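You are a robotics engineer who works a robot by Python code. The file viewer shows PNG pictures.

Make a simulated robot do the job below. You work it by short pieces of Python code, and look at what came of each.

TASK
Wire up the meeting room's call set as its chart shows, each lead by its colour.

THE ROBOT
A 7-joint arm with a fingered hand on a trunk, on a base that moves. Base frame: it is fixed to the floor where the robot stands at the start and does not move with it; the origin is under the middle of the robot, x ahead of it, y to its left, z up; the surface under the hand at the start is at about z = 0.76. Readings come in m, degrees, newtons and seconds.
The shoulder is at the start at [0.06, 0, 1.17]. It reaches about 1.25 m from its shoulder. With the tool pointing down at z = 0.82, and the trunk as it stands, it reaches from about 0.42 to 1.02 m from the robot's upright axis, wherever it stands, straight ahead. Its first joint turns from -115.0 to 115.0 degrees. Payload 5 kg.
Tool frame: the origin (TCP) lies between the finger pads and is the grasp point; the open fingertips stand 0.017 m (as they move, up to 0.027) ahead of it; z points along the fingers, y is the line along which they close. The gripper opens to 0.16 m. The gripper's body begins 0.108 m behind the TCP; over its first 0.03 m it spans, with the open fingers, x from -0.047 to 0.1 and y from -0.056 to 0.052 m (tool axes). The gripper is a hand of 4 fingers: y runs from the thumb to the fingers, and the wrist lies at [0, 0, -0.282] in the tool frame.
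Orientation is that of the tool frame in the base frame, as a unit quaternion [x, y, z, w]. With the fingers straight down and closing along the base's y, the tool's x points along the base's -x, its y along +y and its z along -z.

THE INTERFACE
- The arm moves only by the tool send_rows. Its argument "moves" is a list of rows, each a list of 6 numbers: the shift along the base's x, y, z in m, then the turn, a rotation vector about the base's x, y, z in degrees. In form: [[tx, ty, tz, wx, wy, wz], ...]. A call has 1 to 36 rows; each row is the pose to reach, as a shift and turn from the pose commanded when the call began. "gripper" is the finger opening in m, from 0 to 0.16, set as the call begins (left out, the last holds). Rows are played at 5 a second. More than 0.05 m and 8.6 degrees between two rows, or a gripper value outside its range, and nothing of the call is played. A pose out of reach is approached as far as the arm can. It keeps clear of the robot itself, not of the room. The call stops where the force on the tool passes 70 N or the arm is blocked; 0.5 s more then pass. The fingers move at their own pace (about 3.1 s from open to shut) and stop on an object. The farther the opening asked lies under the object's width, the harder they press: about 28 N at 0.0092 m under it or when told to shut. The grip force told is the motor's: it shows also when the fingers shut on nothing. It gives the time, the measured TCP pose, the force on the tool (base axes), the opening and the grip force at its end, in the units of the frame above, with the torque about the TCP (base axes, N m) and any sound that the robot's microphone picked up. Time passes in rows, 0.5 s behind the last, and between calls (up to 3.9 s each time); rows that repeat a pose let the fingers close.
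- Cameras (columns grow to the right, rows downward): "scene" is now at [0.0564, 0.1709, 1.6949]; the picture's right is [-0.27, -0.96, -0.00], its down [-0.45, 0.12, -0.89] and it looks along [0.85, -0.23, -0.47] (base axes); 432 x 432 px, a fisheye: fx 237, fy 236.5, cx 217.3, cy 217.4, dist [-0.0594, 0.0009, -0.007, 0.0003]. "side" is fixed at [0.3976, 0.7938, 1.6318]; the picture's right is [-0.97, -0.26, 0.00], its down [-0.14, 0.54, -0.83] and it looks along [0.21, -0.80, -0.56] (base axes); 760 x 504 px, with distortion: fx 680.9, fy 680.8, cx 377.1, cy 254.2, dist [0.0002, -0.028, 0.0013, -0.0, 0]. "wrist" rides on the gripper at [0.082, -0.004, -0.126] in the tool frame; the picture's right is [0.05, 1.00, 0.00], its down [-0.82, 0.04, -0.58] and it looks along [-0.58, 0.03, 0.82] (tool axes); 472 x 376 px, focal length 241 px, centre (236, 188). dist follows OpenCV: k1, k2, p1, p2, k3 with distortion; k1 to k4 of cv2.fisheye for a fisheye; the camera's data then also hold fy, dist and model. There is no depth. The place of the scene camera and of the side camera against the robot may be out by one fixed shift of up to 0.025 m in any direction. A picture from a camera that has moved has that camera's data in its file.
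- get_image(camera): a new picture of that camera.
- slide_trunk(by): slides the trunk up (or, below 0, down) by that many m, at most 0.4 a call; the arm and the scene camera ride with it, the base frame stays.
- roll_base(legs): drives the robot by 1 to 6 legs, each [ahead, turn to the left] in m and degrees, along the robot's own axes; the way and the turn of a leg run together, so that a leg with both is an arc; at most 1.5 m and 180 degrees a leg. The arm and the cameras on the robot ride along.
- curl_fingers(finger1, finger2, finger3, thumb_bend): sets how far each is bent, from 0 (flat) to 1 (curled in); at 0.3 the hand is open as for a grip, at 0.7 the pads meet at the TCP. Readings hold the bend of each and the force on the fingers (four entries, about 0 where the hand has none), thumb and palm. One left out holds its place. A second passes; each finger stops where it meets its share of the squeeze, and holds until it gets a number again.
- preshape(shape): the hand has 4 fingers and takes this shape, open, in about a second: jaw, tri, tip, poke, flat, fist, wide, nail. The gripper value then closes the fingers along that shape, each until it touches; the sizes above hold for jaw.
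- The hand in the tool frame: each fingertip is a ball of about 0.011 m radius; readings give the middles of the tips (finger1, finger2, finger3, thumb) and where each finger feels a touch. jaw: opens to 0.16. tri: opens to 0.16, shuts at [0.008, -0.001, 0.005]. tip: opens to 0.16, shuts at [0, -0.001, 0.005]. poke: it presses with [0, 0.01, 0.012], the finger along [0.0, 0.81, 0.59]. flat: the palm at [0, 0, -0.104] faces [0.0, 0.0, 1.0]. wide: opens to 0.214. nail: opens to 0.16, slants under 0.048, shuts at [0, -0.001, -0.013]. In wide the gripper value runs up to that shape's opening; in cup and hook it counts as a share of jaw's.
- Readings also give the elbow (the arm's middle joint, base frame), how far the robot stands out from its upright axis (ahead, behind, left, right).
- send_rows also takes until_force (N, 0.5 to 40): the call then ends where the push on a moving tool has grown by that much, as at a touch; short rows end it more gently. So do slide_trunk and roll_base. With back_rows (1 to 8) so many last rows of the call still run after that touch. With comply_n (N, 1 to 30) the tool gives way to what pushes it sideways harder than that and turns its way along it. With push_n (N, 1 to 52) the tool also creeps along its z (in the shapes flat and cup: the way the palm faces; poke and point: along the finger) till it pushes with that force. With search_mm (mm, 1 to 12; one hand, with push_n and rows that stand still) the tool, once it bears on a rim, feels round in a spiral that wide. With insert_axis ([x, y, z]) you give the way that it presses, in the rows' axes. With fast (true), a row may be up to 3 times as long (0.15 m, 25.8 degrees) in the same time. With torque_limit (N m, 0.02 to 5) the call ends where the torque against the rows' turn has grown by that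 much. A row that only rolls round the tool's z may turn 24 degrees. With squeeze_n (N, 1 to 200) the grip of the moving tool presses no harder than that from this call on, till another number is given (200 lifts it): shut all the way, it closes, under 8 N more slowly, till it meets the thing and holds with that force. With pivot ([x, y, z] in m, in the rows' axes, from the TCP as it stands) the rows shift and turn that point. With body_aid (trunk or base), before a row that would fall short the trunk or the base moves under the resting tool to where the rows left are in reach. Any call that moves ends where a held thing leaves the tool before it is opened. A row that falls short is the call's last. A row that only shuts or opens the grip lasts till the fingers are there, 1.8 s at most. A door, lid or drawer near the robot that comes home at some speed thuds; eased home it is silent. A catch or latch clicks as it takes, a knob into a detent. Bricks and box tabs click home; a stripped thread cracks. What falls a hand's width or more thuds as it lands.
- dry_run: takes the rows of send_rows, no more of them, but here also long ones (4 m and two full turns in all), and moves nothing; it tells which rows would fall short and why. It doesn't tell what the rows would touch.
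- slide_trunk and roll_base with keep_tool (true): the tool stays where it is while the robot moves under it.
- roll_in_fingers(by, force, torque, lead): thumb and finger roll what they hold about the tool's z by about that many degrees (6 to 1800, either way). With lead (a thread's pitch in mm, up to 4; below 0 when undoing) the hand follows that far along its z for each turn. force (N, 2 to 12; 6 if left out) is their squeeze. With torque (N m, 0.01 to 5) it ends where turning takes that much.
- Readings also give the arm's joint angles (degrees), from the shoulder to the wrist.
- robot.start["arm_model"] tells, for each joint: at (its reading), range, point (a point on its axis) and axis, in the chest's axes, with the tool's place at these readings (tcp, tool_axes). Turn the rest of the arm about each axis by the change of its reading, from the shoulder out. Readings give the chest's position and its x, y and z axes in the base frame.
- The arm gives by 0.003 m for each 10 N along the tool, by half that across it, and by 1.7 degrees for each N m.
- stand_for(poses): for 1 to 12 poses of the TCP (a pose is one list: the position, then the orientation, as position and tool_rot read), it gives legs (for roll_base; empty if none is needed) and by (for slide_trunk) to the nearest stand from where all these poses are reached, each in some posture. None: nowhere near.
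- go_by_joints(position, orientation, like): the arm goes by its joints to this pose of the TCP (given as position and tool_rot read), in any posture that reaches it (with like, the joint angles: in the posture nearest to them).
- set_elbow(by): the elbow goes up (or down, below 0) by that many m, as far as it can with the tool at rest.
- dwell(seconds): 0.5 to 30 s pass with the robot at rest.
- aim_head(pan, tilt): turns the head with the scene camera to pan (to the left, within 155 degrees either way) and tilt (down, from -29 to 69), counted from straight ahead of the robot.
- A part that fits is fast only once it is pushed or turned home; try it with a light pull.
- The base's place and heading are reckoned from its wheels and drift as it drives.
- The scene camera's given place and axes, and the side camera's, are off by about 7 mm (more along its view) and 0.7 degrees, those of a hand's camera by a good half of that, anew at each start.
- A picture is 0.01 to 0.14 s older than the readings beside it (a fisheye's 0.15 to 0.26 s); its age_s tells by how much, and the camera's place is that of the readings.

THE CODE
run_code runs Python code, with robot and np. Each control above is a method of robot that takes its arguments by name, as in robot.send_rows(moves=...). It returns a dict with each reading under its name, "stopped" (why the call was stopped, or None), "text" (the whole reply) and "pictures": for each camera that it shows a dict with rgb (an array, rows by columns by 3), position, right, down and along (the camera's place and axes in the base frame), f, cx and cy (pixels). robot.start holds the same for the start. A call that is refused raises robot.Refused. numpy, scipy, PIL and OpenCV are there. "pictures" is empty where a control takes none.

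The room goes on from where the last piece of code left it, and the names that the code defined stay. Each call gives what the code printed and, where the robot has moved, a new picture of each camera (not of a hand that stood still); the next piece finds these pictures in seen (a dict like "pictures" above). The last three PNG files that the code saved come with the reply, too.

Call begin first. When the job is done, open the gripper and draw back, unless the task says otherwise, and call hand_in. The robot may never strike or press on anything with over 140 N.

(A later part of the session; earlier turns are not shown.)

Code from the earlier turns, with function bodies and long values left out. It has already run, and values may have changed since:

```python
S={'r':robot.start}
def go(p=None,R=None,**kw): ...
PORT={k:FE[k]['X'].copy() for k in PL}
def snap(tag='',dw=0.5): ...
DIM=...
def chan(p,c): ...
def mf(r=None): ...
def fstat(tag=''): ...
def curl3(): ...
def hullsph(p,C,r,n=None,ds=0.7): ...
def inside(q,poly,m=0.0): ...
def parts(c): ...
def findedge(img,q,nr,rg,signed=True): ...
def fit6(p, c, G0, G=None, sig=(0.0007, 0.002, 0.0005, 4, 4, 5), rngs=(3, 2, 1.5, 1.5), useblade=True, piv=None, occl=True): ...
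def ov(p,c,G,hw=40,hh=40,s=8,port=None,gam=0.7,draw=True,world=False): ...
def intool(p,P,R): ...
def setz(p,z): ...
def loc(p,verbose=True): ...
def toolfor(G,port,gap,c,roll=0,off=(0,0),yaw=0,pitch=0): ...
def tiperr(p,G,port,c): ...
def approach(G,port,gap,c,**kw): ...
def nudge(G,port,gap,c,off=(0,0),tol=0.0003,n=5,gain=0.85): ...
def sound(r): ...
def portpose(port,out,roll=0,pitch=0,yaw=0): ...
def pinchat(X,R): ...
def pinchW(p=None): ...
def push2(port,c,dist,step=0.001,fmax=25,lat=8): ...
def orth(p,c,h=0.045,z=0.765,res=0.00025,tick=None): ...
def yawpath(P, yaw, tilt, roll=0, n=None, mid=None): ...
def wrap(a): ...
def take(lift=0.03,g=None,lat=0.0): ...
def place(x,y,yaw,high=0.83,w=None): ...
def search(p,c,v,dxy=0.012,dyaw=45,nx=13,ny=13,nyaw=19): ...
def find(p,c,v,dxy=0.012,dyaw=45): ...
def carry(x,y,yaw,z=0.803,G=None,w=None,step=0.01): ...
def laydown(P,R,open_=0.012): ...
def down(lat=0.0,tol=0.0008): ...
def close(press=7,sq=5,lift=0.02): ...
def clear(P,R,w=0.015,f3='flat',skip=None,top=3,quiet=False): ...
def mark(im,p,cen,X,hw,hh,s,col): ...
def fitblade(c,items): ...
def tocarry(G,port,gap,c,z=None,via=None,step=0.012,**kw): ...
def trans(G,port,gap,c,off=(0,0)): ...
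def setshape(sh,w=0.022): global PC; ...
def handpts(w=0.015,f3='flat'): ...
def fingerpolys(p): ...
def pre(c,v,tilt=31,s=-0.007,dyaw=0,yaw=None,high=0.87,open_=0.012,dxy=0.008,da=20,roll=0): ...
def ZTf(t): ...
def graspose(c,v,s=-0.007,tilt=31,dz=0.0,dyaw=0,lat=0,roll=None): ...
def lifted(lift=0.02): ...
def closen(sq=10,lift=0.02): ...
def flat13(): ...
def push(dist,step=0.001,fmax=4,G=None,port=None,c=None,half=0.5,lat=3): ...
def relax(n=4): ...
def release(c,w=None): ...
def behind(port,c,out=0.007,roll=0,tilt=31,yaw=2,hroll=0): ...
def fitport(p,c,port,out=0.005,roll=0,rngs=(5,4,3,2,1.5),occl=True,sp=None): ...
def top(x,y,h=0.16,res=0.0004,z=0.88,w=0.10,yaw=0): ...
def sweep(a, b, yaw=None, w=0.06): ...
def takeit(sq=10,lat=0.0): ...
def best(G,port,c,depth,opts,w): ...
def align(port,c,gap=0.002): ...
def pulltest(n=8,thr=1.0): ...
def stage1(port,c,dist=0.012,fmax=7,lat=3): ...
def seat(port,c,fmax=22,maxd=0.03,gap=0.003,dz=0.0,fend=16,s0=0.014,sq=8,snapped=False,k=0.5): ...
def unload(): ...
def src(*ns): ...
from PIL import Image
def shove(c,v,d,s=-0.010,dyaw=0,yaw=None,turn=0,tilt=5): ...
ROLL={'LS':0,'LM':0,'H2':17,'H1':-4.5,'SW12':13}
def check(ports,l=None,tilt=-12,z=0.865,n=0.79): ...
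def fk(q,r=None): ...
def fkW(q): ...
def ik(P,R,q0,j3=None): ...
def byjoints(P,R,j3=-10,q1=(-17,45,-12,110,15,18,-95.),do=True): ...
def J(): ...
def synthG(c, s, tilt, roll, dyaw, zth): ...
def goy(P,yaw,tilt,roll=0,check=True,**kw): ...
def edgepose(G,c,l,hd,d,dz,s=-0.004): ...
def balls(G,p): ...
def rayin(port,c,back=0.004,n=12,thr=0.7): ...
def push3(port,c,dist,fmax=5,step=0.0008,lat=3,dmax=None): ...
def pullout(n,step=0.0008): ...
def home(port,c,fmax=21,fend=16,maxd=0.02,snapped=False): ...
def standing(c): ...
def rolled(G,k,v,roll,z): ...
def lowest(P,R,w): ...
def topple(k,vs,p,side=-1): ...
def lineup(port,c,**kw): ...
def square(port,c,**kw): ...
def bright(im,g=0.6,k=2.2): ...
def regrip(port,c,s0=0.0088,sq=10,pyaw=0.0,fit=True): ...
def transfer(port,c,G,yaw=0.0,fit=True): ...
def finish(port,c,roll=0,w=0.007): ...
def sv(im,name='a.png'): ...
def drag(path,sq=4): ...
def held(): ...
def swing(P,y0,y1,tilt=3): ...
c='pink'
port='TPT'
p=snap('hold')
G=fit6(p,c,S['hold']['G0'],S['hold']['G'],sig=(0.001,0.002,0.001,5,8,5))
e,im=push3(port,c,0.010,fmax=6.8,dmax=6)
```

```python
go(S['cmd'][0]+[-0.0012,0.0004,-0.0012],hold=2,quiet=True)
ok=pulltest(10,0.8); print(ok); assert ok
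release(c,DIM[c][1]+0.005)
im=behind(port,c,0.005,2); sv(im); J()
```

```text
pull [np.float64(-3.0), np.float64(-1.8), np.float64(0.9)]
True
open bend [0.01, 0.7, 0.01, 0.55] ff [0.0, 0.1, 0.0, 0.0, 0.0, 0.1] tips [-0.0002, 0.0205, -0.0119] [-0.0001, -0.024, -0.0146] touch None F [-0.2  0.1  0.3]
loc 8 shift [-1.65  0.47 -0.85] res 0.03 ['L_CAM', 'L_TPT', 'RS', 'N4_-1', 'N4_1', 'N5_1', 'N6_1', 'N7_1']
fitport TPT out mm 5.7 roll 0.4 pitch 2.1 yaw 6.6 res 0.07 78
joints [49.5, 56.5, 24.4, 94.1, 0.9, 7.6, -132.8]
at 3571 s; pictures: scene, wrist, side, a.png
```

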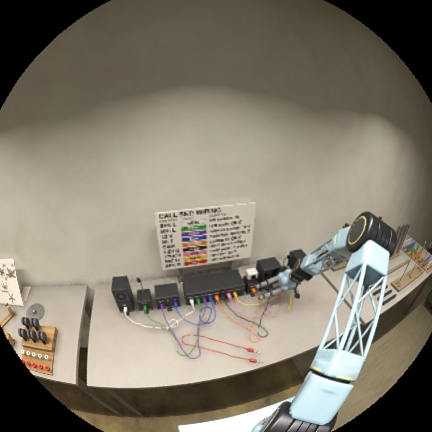

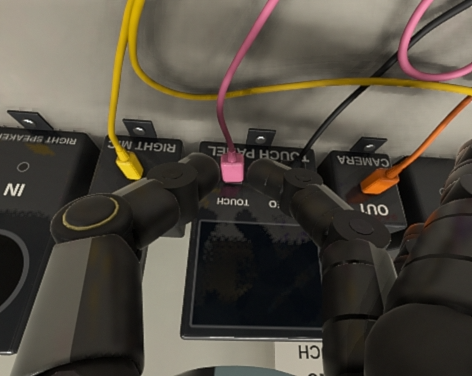

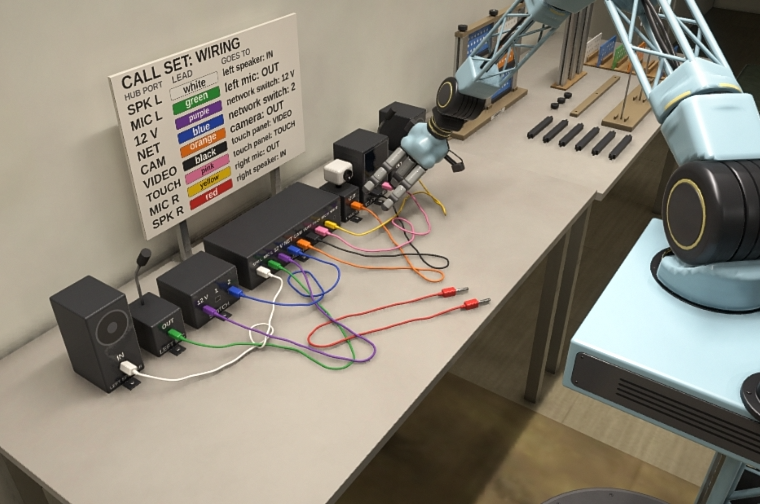

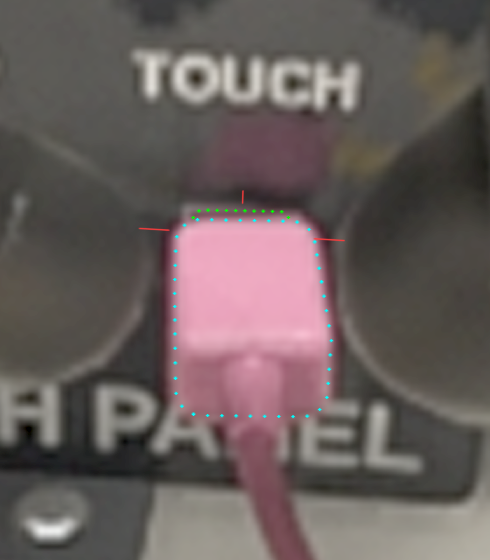

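```python
im=regrip(port,c,s0=0.0105,sq=10); sv(im,'a.png')
if S['r']['finger forces'][1]>2:
    sn,im=home(port,c); print(sn); sv(im,'b.png')
    if sn:
        im=finish(port,c,0); ROLL['TPT']=0; sv(im,'c.png')
```

```text
e [ 0.1  0.2 -0.1] [ 0.2  0.1 -0.4]
caged bend [0.01, 0.68, 0.02, 0.68] ff [0.1, 0.0, 0.0, 0.1, 0.2, 0.1] tips [0.0007, 0.0148, 0.0059] [0.0005, -0.0182, 0.0042] touch None F [ 0.2  0.1 -0.4]
on relief bend [0.2, 0.7, 0.2, 0.7] ff [0.1, 3.1, 0.0, 0.1, 3.8, 0.0] tips [0.0001, 0.0118, 0.0059] [0.0001, -0.0143, 0.0035] touch [None, [0.0003, 0.0016, 0.0079], None, [-0.0029, -0.0057, 0.0082]] F [-0.7 -0.5  0. ]
flat bend [0.01, 0.7, 0.01, 0.7] ff [0.0, 3.1, 0.1, 0.0, 3.7, 0.0] tips [0.0001, 0.0118, 0.0059] [0.0001, -0.0143, 0.0035] touch [None, [0.0, 0.0016, 0.0083], None, [-0.0037, -0.0047, 0.0076]] F [-0.8 -0.4  0.3]
pinch [-44.3   0.4  -0. ]
fitport TPT out mm 7.5 roll -0.1 pitch -0.1 yaw -0.6 res 0.09 33
balls from rear centre (mm) [-9.4 11.6 -0.9] [ -9.4 -14.5   1.2] hand vs plug ytr [ 2.8 31.3 -0. ]
-43:[-0.8 -0.4 0.0] | -43:[-3.0 -0.5 0.1] | -44:[-5.7 -0.5 -0.1] | -44:[-6.8 -0.8 -0.0] | -43:[-8.2 -0.7 -0.0] | -42:[-8.4 -0.8 -0.0] | -42:[-10.1 -1.2 -0.0] | -42:[-11.2 -1.3 -0.0] | -40:[-12.8 -1.1 0.0] | -38:[-9.8 -1.0 0.2]['heard: snap'] | -38:[-9.3 -0.8 0.1] | -37:[-11.8 -0.2 0.2] | -37:[-13.3 -0.3 0.9] | -37:[-16.0 -0.0 0.7] | -37:[-16.0 -0.0 0.6]
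end bend [0.07, 0.7, 0.0, 0.69] ff [0.1, 6.7, 0.1, 0.1, 9.9, 0.1] tips [0.0001, 0.0118, 0.0059] [-0.0002, -0.0127, 0.0038] touch [None, [-0.0019, 0.0033, 0.0082], None, [-0.0054, -0.0073, 0.008]] F [-16.   -0.    0.6]
pinch [-36.9  -1.2   0.6]
True
fitport TPT out mm 0.9 roll -0.5 pitch 0.0 yaw 0.2 res 0.03 77
at 3609 s; pictures: scene, wrist, side, a.png, b.png, c.png
```

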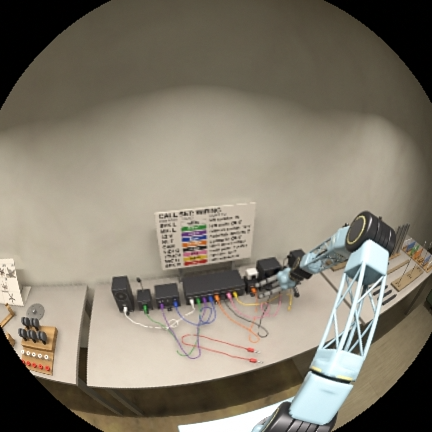

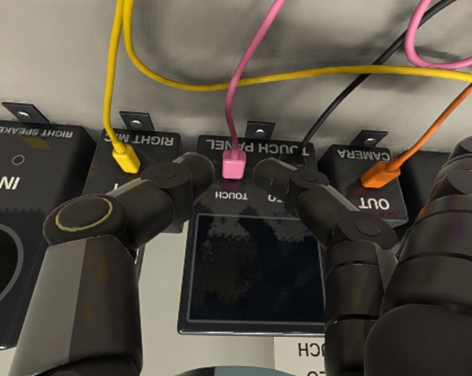

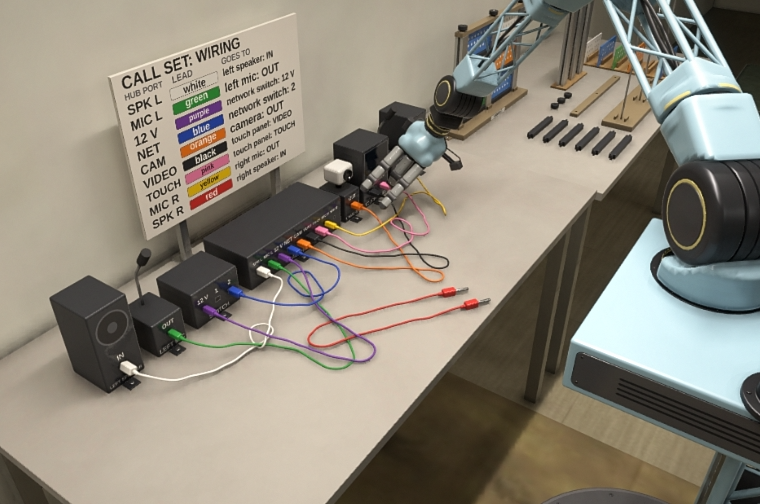

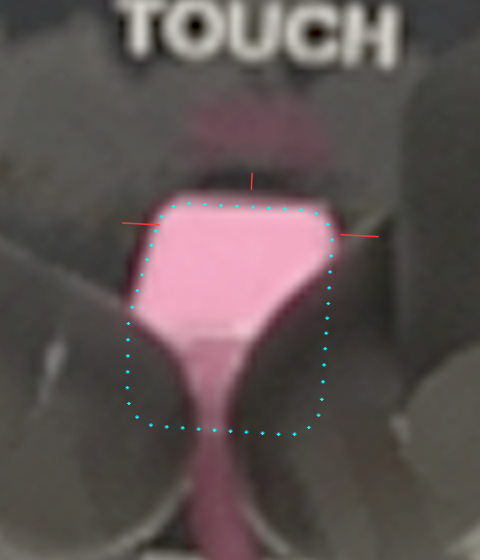

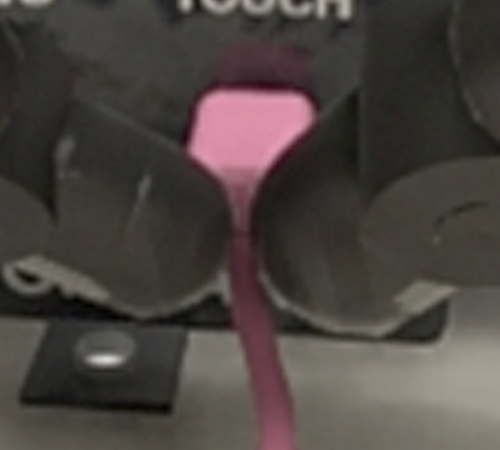

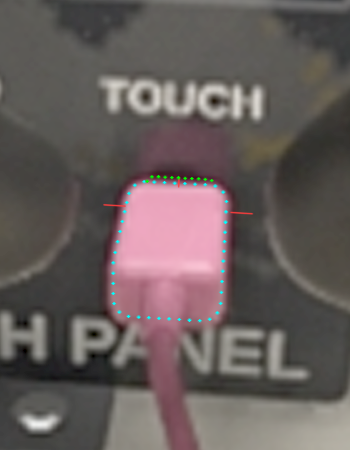

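```python
go(S['cmd'][0]+[-0.05,0,0.05],step=0.015,quiet=True)
p,im=top(0.56,-0.04,h=0.32,res=0.0008,z=1.08,w=0.14); sv(im,'a.png'); J()
c='red'
vR1,e,n=find(p,c,(0.516,-0.127,-123)); print(vR1,e,n)
vR2,e,n=find(p,c,(0.458,-0.122,-116)); print(vR2,e,n)
sv(orth(p,(0.66,0.14),0.13,res=0.0003),'b.png')
Gr=synthG('red',-0.004,14,0,0,0.004)
print('H9'); best(Gr,'H9','red',0.016,[(0,0,0),(2,0,0),(0,0,10),(2,0,10),(0,0,20),(2,0,20)],DIM['red'][1]-0.002)
print('RS'); best(Gr,'RS','red',0.016,[(0,0,0),(2,0,0),(0,0,10),(2,0,10),(4,0,0)],DIM['red'][1]-0.002)
```

```text
joints [12.4, 11.0, 8.2, 123.2, -2.6, 45.4, -92.4]
[   0.5157   -0.1257 -128.0518] 0.2395096342140107 80
[   0.4667   -0.1092 -108.2873] 0.4346905576086227 34
H9
(0, 0, 0) clearance mm [('relH8:f2', np.float64(-2.0)), ('plugH8:f2', np.float64(0.7))]
(2, 0, 0) clearance mm [('relH8:f2', np.float64(-0.6)), ('plugH8:f2', np.float64(2.1))]
(0, 0, 10) clearance mm [('relH8:f2', np.float64(1.6)), ('plugH8:f2', np.float64(2.1))]
(2, 0, 10) clearance mm [('relH8:f2', np.float64(3.3)), ('plugH8:f2', np.float64(3.8))]
(0, 0, 20) clearance mm [('plugH8:f2', np.float64(4.0)), ('relH8:f2', np.float64(4.6))]
(2, 0, 20) clearance mm [('plugH8:f2', np.float64(5.7)), ('relH8:f2', np.float64(6.4))]
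RS
(0, 0, 0) clearance mm [('RM:f3', np.float64(1.5)), ('TP:f3', np.float64(8.2))]
(2, 0, 0) clearance mm [('RM:f3', np.float64(5.9)), ('TP:f3', np.float64(12.1))]
(0, 0, 10) clearance mm [('RM:f3', np.float64(8.5)), ('TP:f3', np.float64(13.9))]
(2, 0, 10) clearance mm [('RM:f3', np.float64(11.4)), ('TP:f3', np.float64(17.1))]
(4, 0, 0) clearance mm [('RM:f3', np.float64(10.2)), ('TP:f3', np.float64(16.2))]
at 3614 s; pictures: scene, wrist, side, a.png, b.png
```

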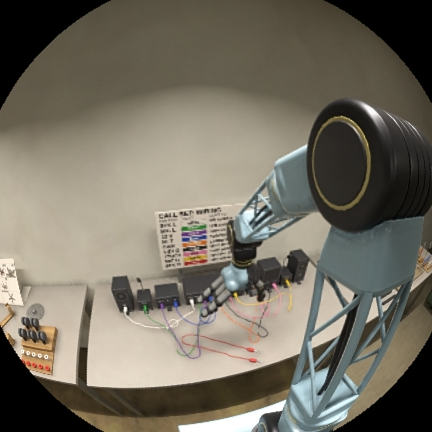

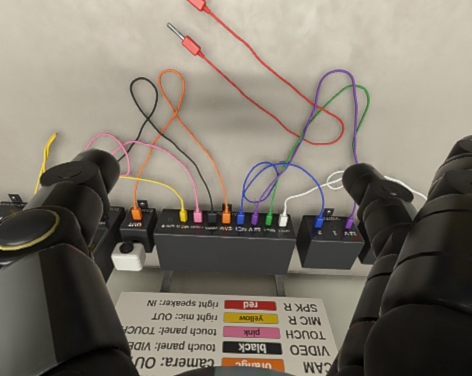

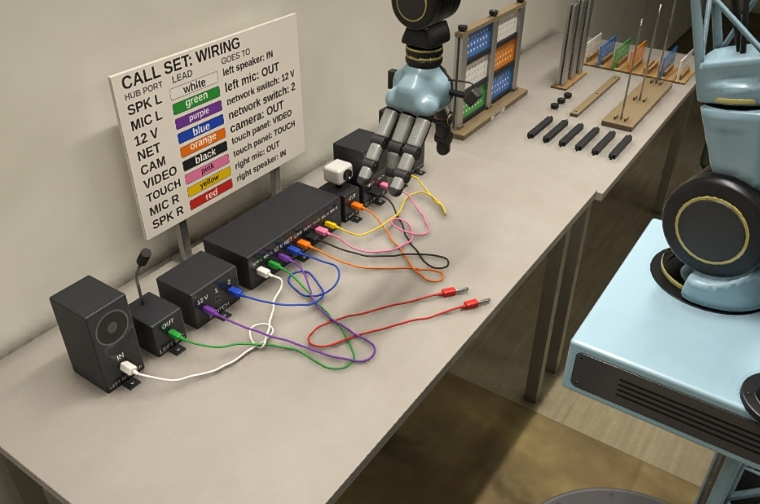

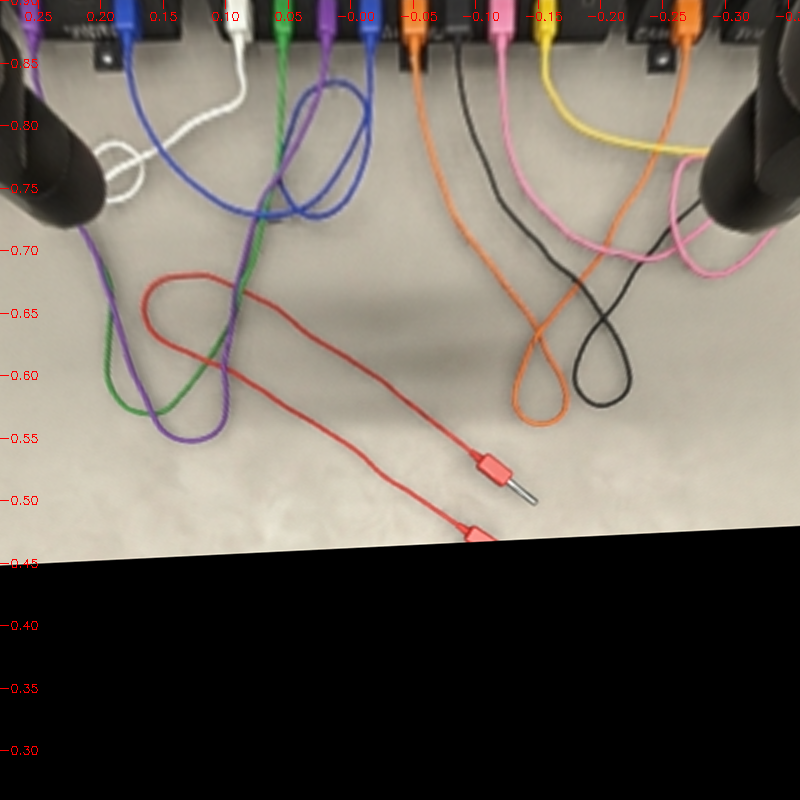

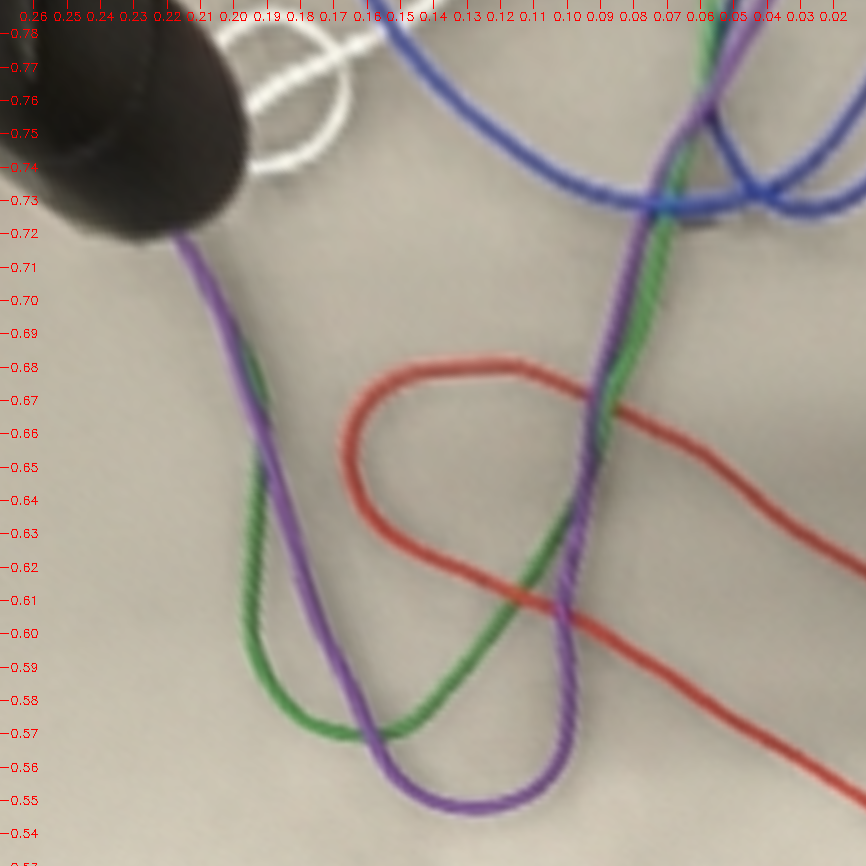

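```python
p,im=top(0.625,0.10,h=0.07,res=0.00016,z=0.82,w=0.14); sv(im,'a.png'); J()
im=robot.get_image(camera='side')['pictures']['side']['rgb']; sv(np.array(Image.fromarray(im[290:380,290:400]).resize((990,810),Image.BICUBIC)),'b.png')
```

```text
joints [-6.3, 41.4, 4.5, 117.2, -9.4, 21.3, -71.5]
at 3616 s; pictures: scene, wrist, side, a.png, b.png
```

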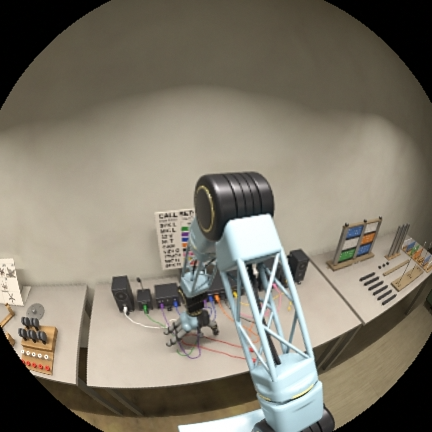

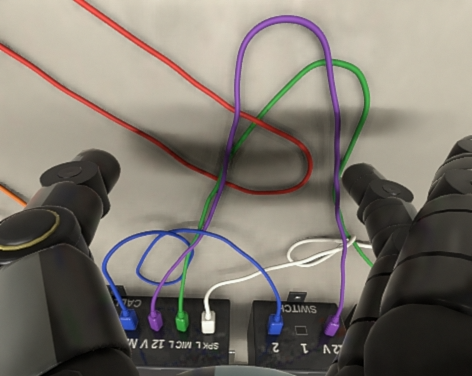

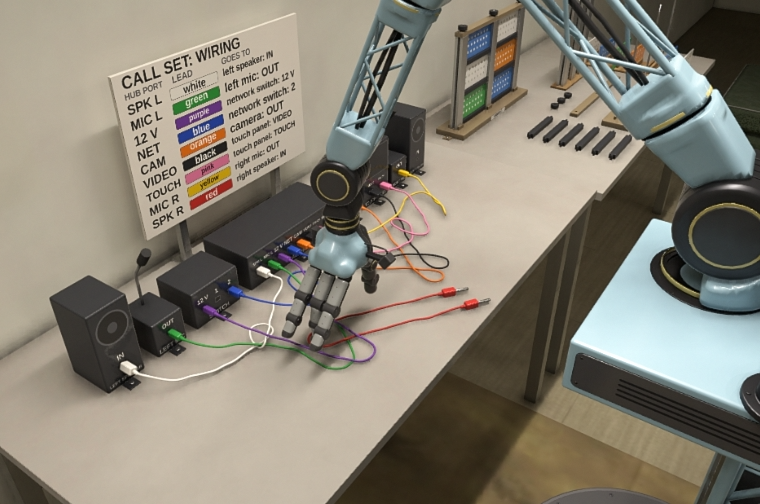

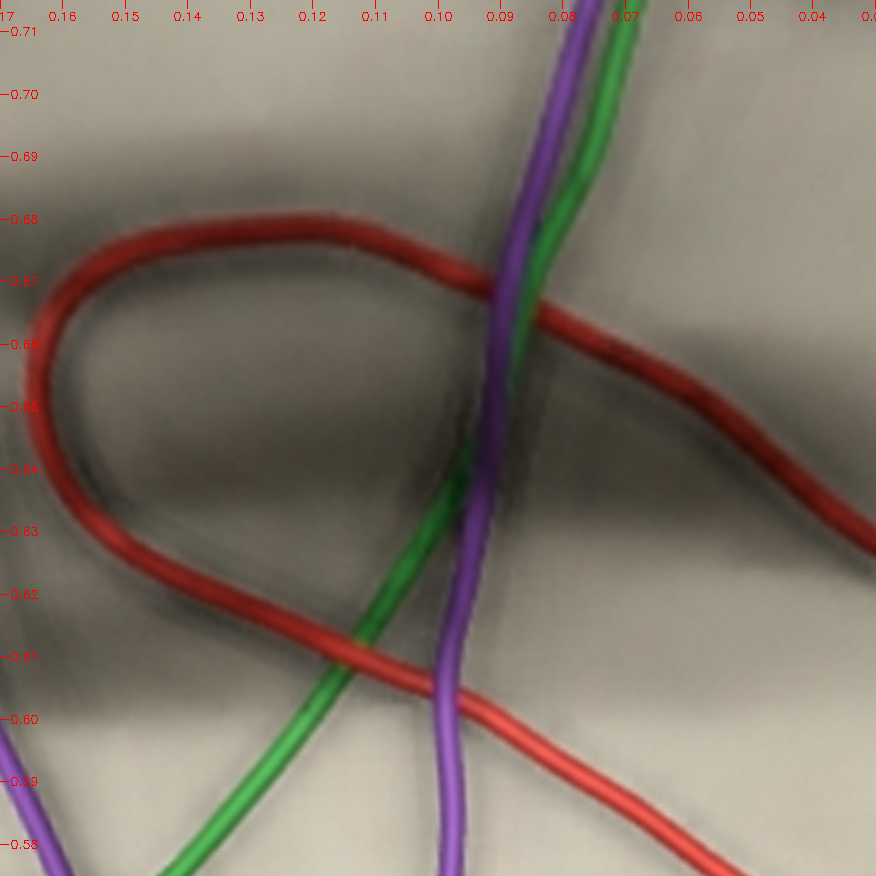

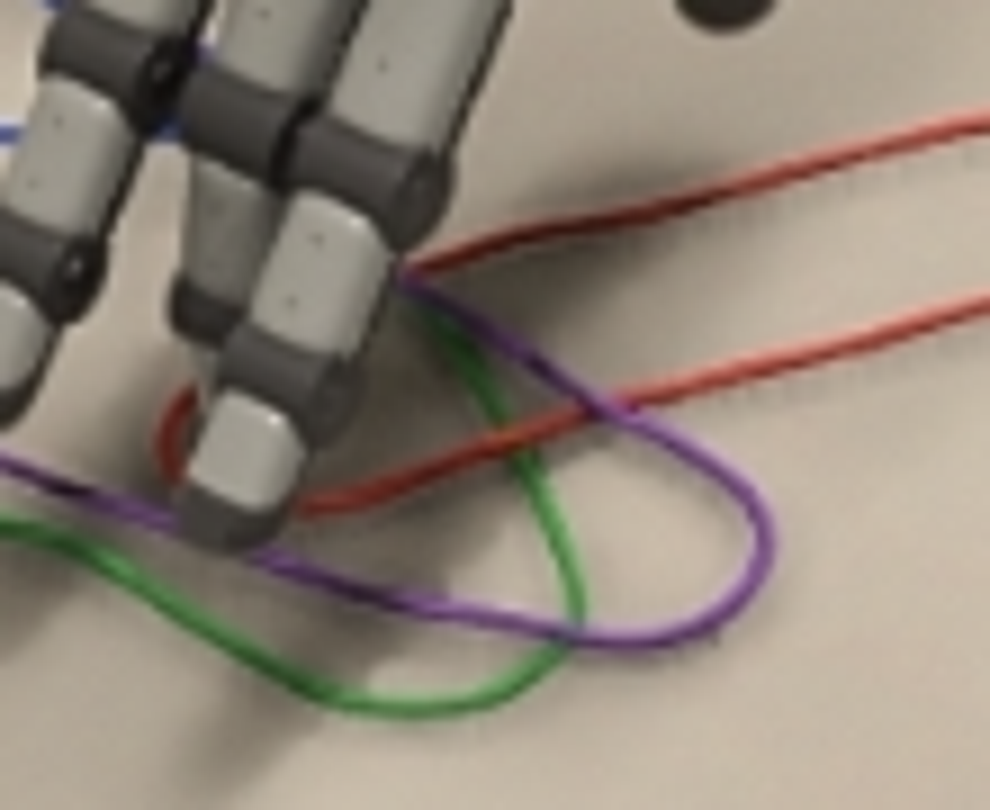

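```python
print(PORT['LM'],PORT['H2'],PORT['SW12'])
go(S['cmd'][0]+[0,0,0.06],step=0.015,quiet=True)
im=pre(c,(0.458,-0.122,-116),tilt=12,s=-0.011,open_=0.011,roll=0,dyaw=0,yaw=-116,dxy=0.012,da=25); sv(im,'a.png'); J()
d=S['pre']; P,R=graspose(c,d['v'],d['s'],d['tilt'],0,d['dyaw']); print([ (P+R.apply(t)).round(4) for t in d['p']['tips']])
```

```text
[0.8664 0.3139 0.8007] [0.8653 0.0451 0.8004] [0.866  0.229  0.8006]
pre [   0.4577   -0.1202 -123.0231] 0.23 81 w 0.027
clearance mm [('relH8:f1', np.float64(223.3)), ('relH7:f1', np.float64(225.2))]
joints [-16.4, 41.2, -26.4, 135.8, 27.0, 12.3, -5.6]
[array([ 0.5894, -0.1462,  0.789 ]), array([ 0.4876, -0.1194,  0.7749]), array([ 0.558 , -0.1955,  0.8008]), array([ 0.4448, -0.0924,  0.7762])]
at 3623 s; pictures: scene, wrist, side, a.png
```

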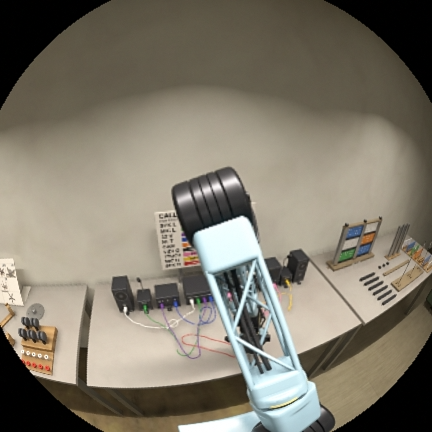

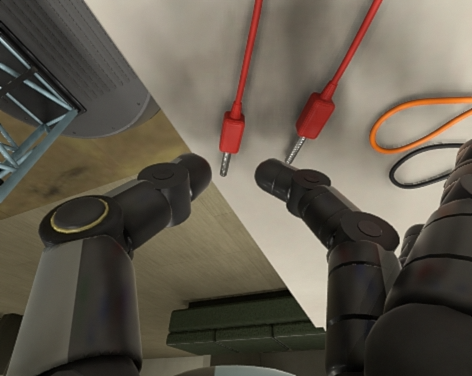

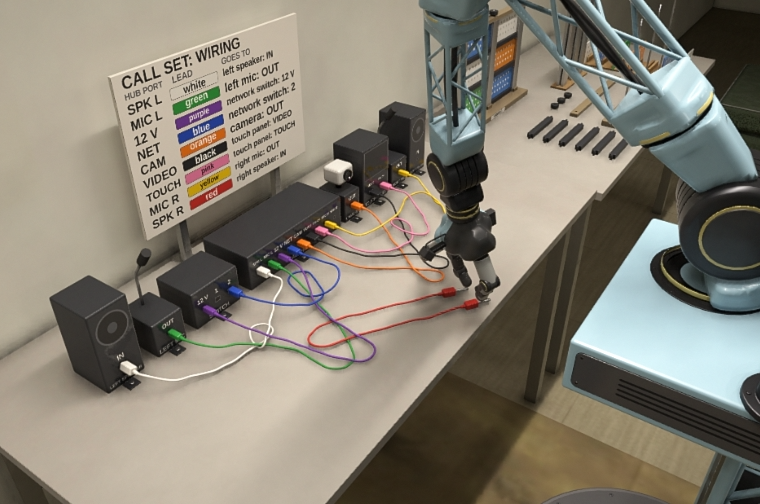

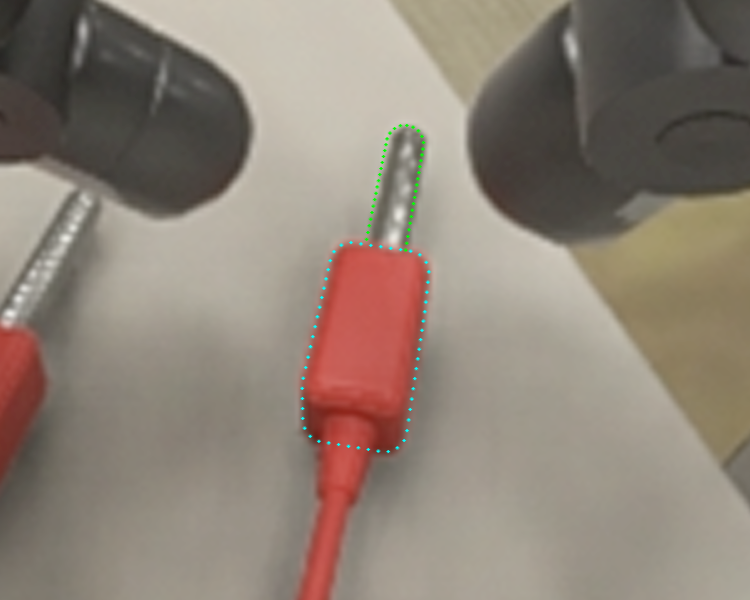

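```python
vR2,im=drag([(0.452,-0.15,-105),(0.456,-0.21,-90),(0.485,-0.30,-85),(0.50,-0.35,-90)],sq=6); sv(im,'b.png')
go(S['cmd'][0]+[0,0,0.06],step=0.015,quiet=True)
p,im=top(0.58,0.03,h=0.2,res=0.0005,z=0.95,w=0.14); sv(im,'a.png'); J()
```

```text
touchdown 5 [ 0.4671 -0.103   0.7804] [-0.29 -0.15  4.27] [0.0, 0.0, 0.0, 0.0, 6.4, 0.0] [None, None, None, [0.0082, -0.0273, 0.019]]
pinch bend [0.22, 0.68, 0.23, 0.66] ff [0.1, 3.2, 0.0, 0.0, 4.0, 0.1] tips [-0.0004, 0.0158, 0.005] [0.0008, -0.0193, 0.0045] touch [None, [-0.0006, 0.0071, 0.0048], None, [0.001, -0.0096, 0.0066]] F [ 0.8 -0.4  1.5]
(0.452, -0.15, -105) [ 2.5 -0.8  2.3] [0.1, 4.2, 0.1, 0.0, 6.0, 0.0] None
(0.456, -0.21, -90) [0.3 1.8 3.7] [0.0, 4.0, 0.1, 0.0, 3.9, 0.0] None
(0.485, -0.3, -85) [2.  1.7 3.1] [0.0, 4.2, 0.0, 0.0, 6.4, 0.0] None
(0.5, -0.35, -90) [-0.8  0.4  1.5] [0.3, 4.0, 0.0, 0.0, 5.0, 0.0] None
now [  0.5098  -0.3304 -86.8687] 0.33 21
joints [9.1, 25.0, 14.4, 124.7, -12.3, 31.3, -75.5]
at 3655 s; pictures: scene, wrist, side, b.png, a.png
```

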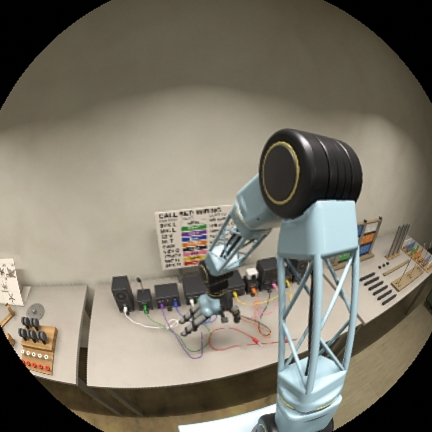

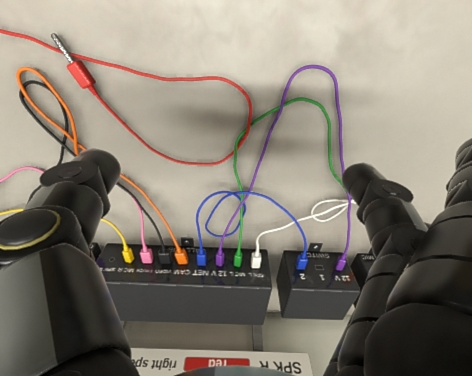

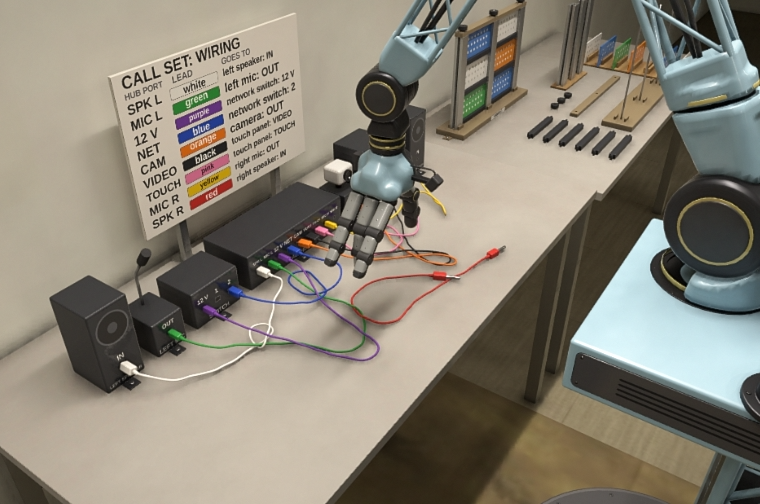

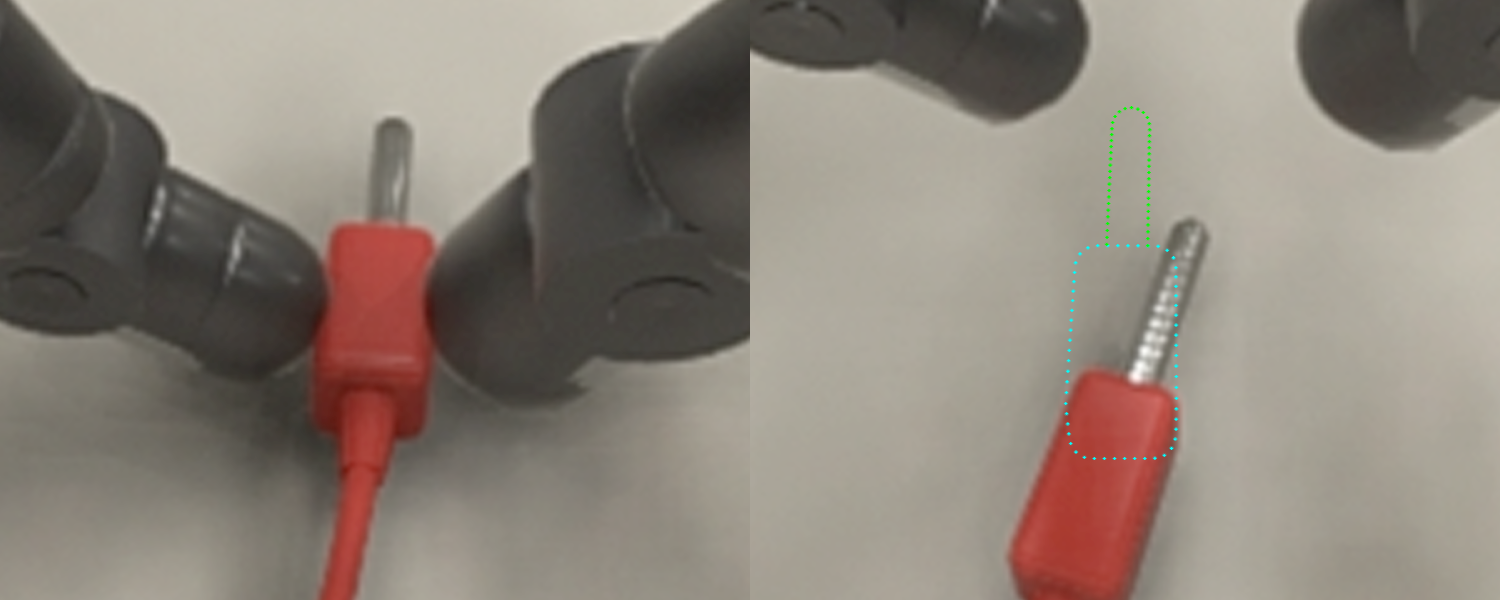

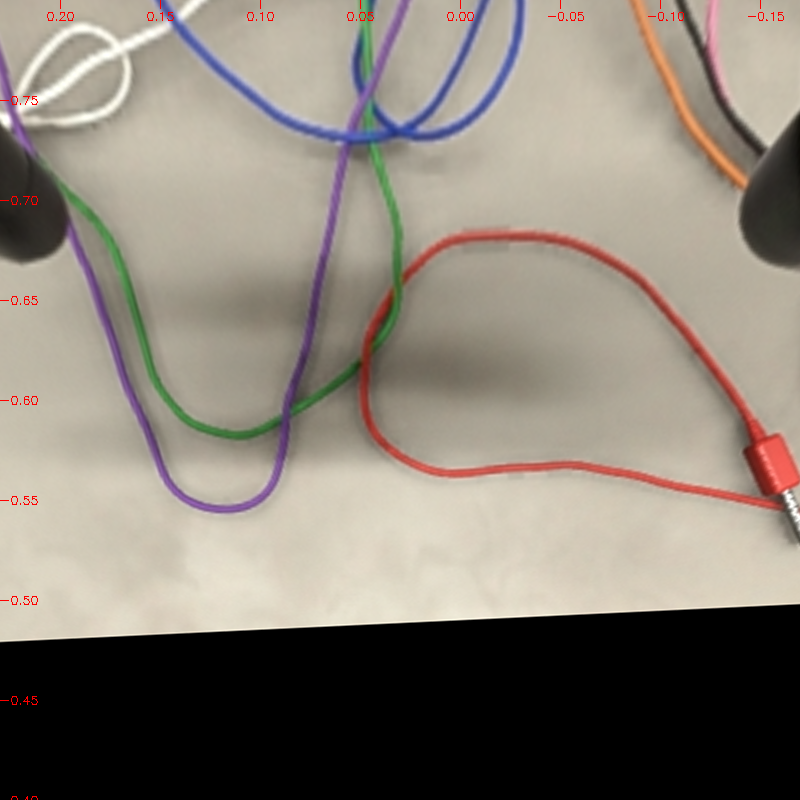

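```python
p,im=top(0.56,-0.25,h=0.2,res=0.0005,z=0.98,w=0.14); sv(im,'b.png')
vR2,e,n=find(p,c,(0.503,-0.31,-100),0.02); print(vR2,e,n)
go(np.array([0.51,-0.29,0.90]),step=0.015,quiet=True); setshape('nail',0.026)
im=pre(c,vR2,tilt=12,s=-0.008,open_=0.011,roll=3.5,dyaw=2,yaw=-100); sv(im,'a.png'); J()
d=S['pre']; P,R=graspose(c,d['v'],d['s'],d['tilt'],0,d['dyaw']); print([ (P+R.apply(t)).round(4) for t in d['p']['tips']])
```

```text
[   0.5078   -0.3078 -103.4713] 0.259941922471747 81
pre [   0.5071   -0.3093 -103.5941] 0.17 80 w 0.0262
clearance mm [('relCAM:f1', np.float64(176.5)), ('relTPV:f1', np.float64(177.5))]
joints [10.8, 44.3, -19.3, 125.8, 21.9, 6.1, -33.9]
[array([ 0.6389, -0.2863,  0.7757]), array([ 0.5343, -0.295 ,  0.7742]), array([ 0.6281, -0.3433,  0.7889]), array([ 0.4858, -0.2848,  0.773 ])]
at 3670 s; pictures: scene, wrist, side, b.png, a.png
```

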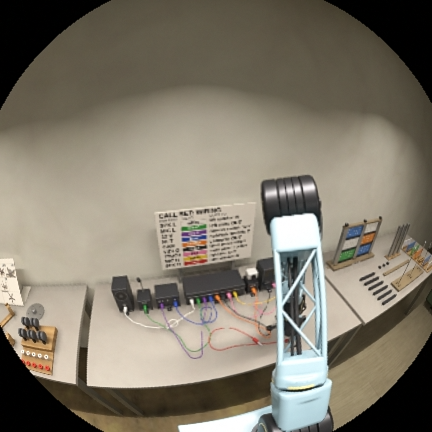

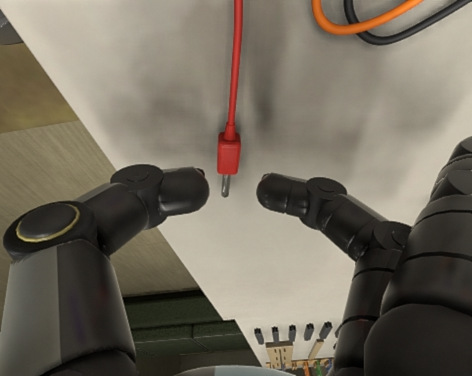

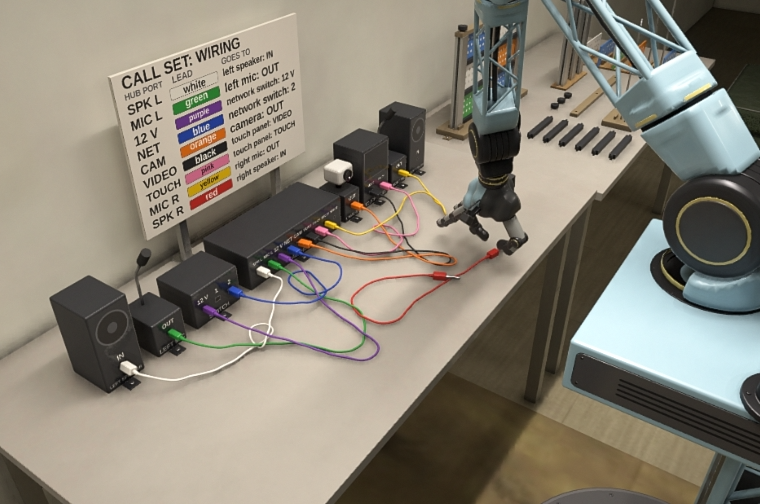

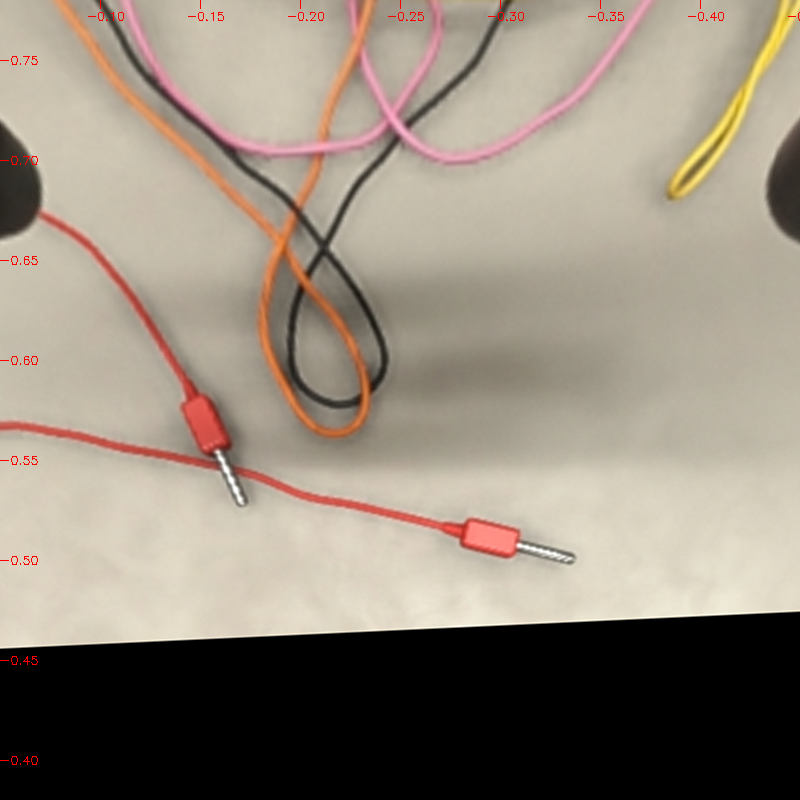

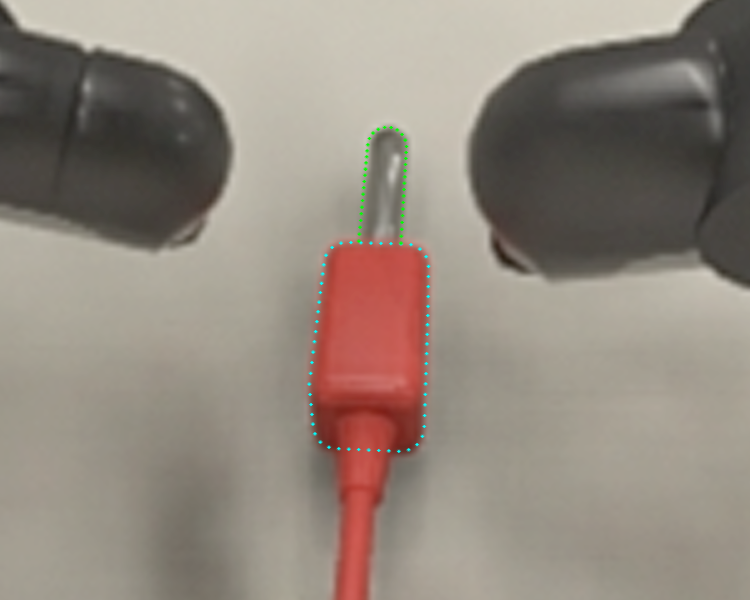

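```python
im=takeit(12); sv(im); J()
```

```text
touchdown 1 [ 0.5121 -0.2923  0.7605] [-0.23  0.13  1.2 ] [0.0, 0.0, 0.1, 0.1, 0.8, 0.0] [None, None, None, [0.0079, -0.024, -0.002]]
down [   0.5074   -0.3085 -102.8658] 0.28 80 s -8.3 lat 0.5 h 6.0
closed bend [0.13, 0.73, 0.28, 0.57] ff [3.5, 9.6, 0.1, 0.0, 9.7, 0.1] tips [0.0, 0.0141, -0.0128] [-0.0007, -0.0189, -0.0145] touch [[0.0312, 0.1109, 0.003], [-0.0001, 0.0056, -0.013], None, [0.0008, -0.0083, -0.0139]] F [ 2.  -0.3  3.2]
lift bend [0.27, 0.73, 0.28, 0.57] ff [0.1, 9.7, 0.0, 0.1, 9.8, 0.0] tips [0.0, 0.0141, -0.0128] [-0.0007, -0.0189, -0.0145] touch [None, [-0.0004, 0.0064, -0.0135], None, [-0.0002, -0.0087, -0.0144]] F [-0.6 -0.  -0.7]
fit6 d(mm) [ 0.52 -0.8   0.45] rot(r,p,y) [ 0.4  0.1 -0.4] res 0.16 n 55 63
balls from rear centre (mm) [ 7.4 15.4  6.1] [  8.  -17.6   6.1] hand vs plug ytr [ 1.7 12.2  2.9]
flat bend [0.0, 0.73, 0.02, 0.57] ff [0.0, 9.7, 0.0, 0.0, 9.6, 0.0] tips [0.0, 0.0141, -0.0128] [-0.0007, -0.0189, -0.0145] touch [None, [0.0009, 0.0059, -0.0131], None, [0.0001, -0.009, -0.0151]] F [-0.  -0.4 -0.1]
joints [11.4, 44.7, -18.4, 126.0, 21.4, 5.1, -33.7]
at 3685 s; pictures: scene, wrist, side, a.png
```

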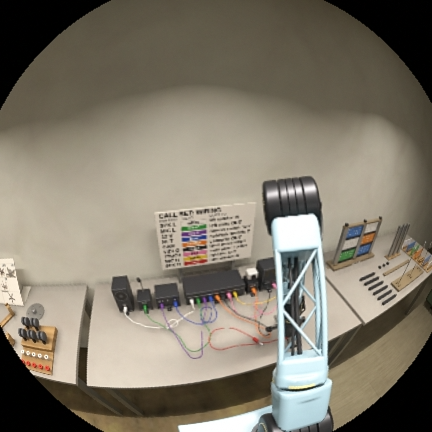

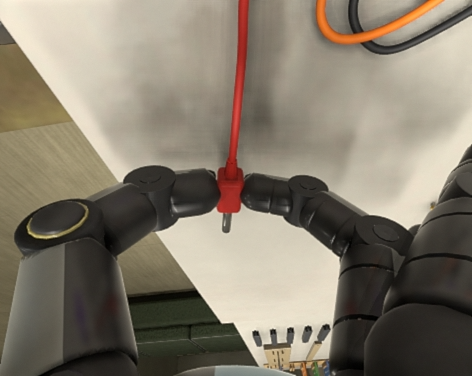

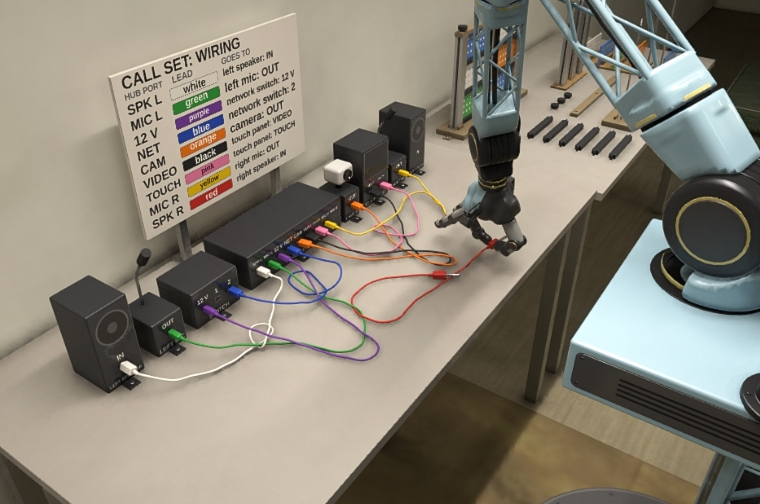

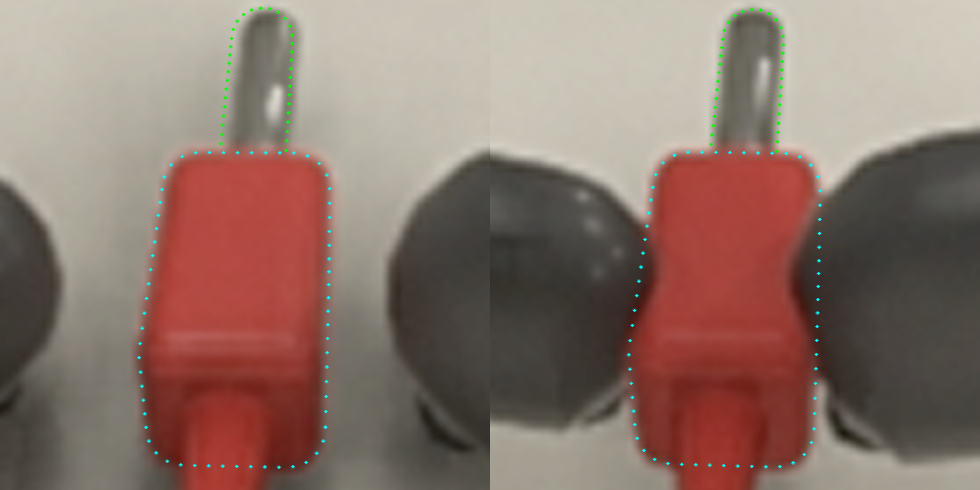

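```python
def side(box=(200,150,520,400),k=3,name='a.png'):
    im=robot.get_image(camera='side')['pictures']['side']['rgb'][box[1]:box[3],box[0]:box[2]]
    sv(np.array(Image.fromarray(im).resize((im.shape[1]*k,im.shape[0]*k),Image.BICUBIC)),name)
def tow(pts,fl=2.0,step=0.008):
    for P,y,t in pts:
        r=goy(P,y,t,0,step=step,astep=3,hold=3,quiet=True); print(P,mf().round(1),r['finger forces'][1],r['joint angles']); assert held()
        if np.linalg.norm(mf())>fl: print('pull'); return False
    return True
tow([((0.45,-0.27,0.79),-110,12),((0.47,-0.20,0.93),-105,10),((0.53,-0.06,1.08),-70,8),((0.56,0.08,1.13),5,8),((0.56,0.20,1.16),70,12)]); side()
```

```text
(0.45, -0.27, 0.79) [-0.3 -0.2 -0.5] 9.7 [8.5, 43.6, -21.7, 131.4, 24.2, 6.9, -28.7]
(0.47, -0.2, 0.93) [ 0.1 -0.  -0.2] 9.7 [-13.6, 27.7, -38.5, 134.6, 17.9, 22.9, -23.1]
(0.53, -0.06, 1.08) [ 0.2  0.1 -0.4] 9.7 [-34.9, 9.3, -40.8, 128.6, -2.4, 41.0, -23.7]
(0.56, 0.08, 1.13) [ 0.1  0.3 -0.4] 9.8 [-34.1, 4.3, -25.8, 124.9, 1.5, 42.8, -87.5]
(0.56, 0.2, 1.16) [-0.1  0.1 -0.6] 9.7 [-35.8, 6.2, -20.6, 118.8, 15.8, 49.2, -154.1]
at 3710 s; pictures: scene, wrist, side, a.png
```

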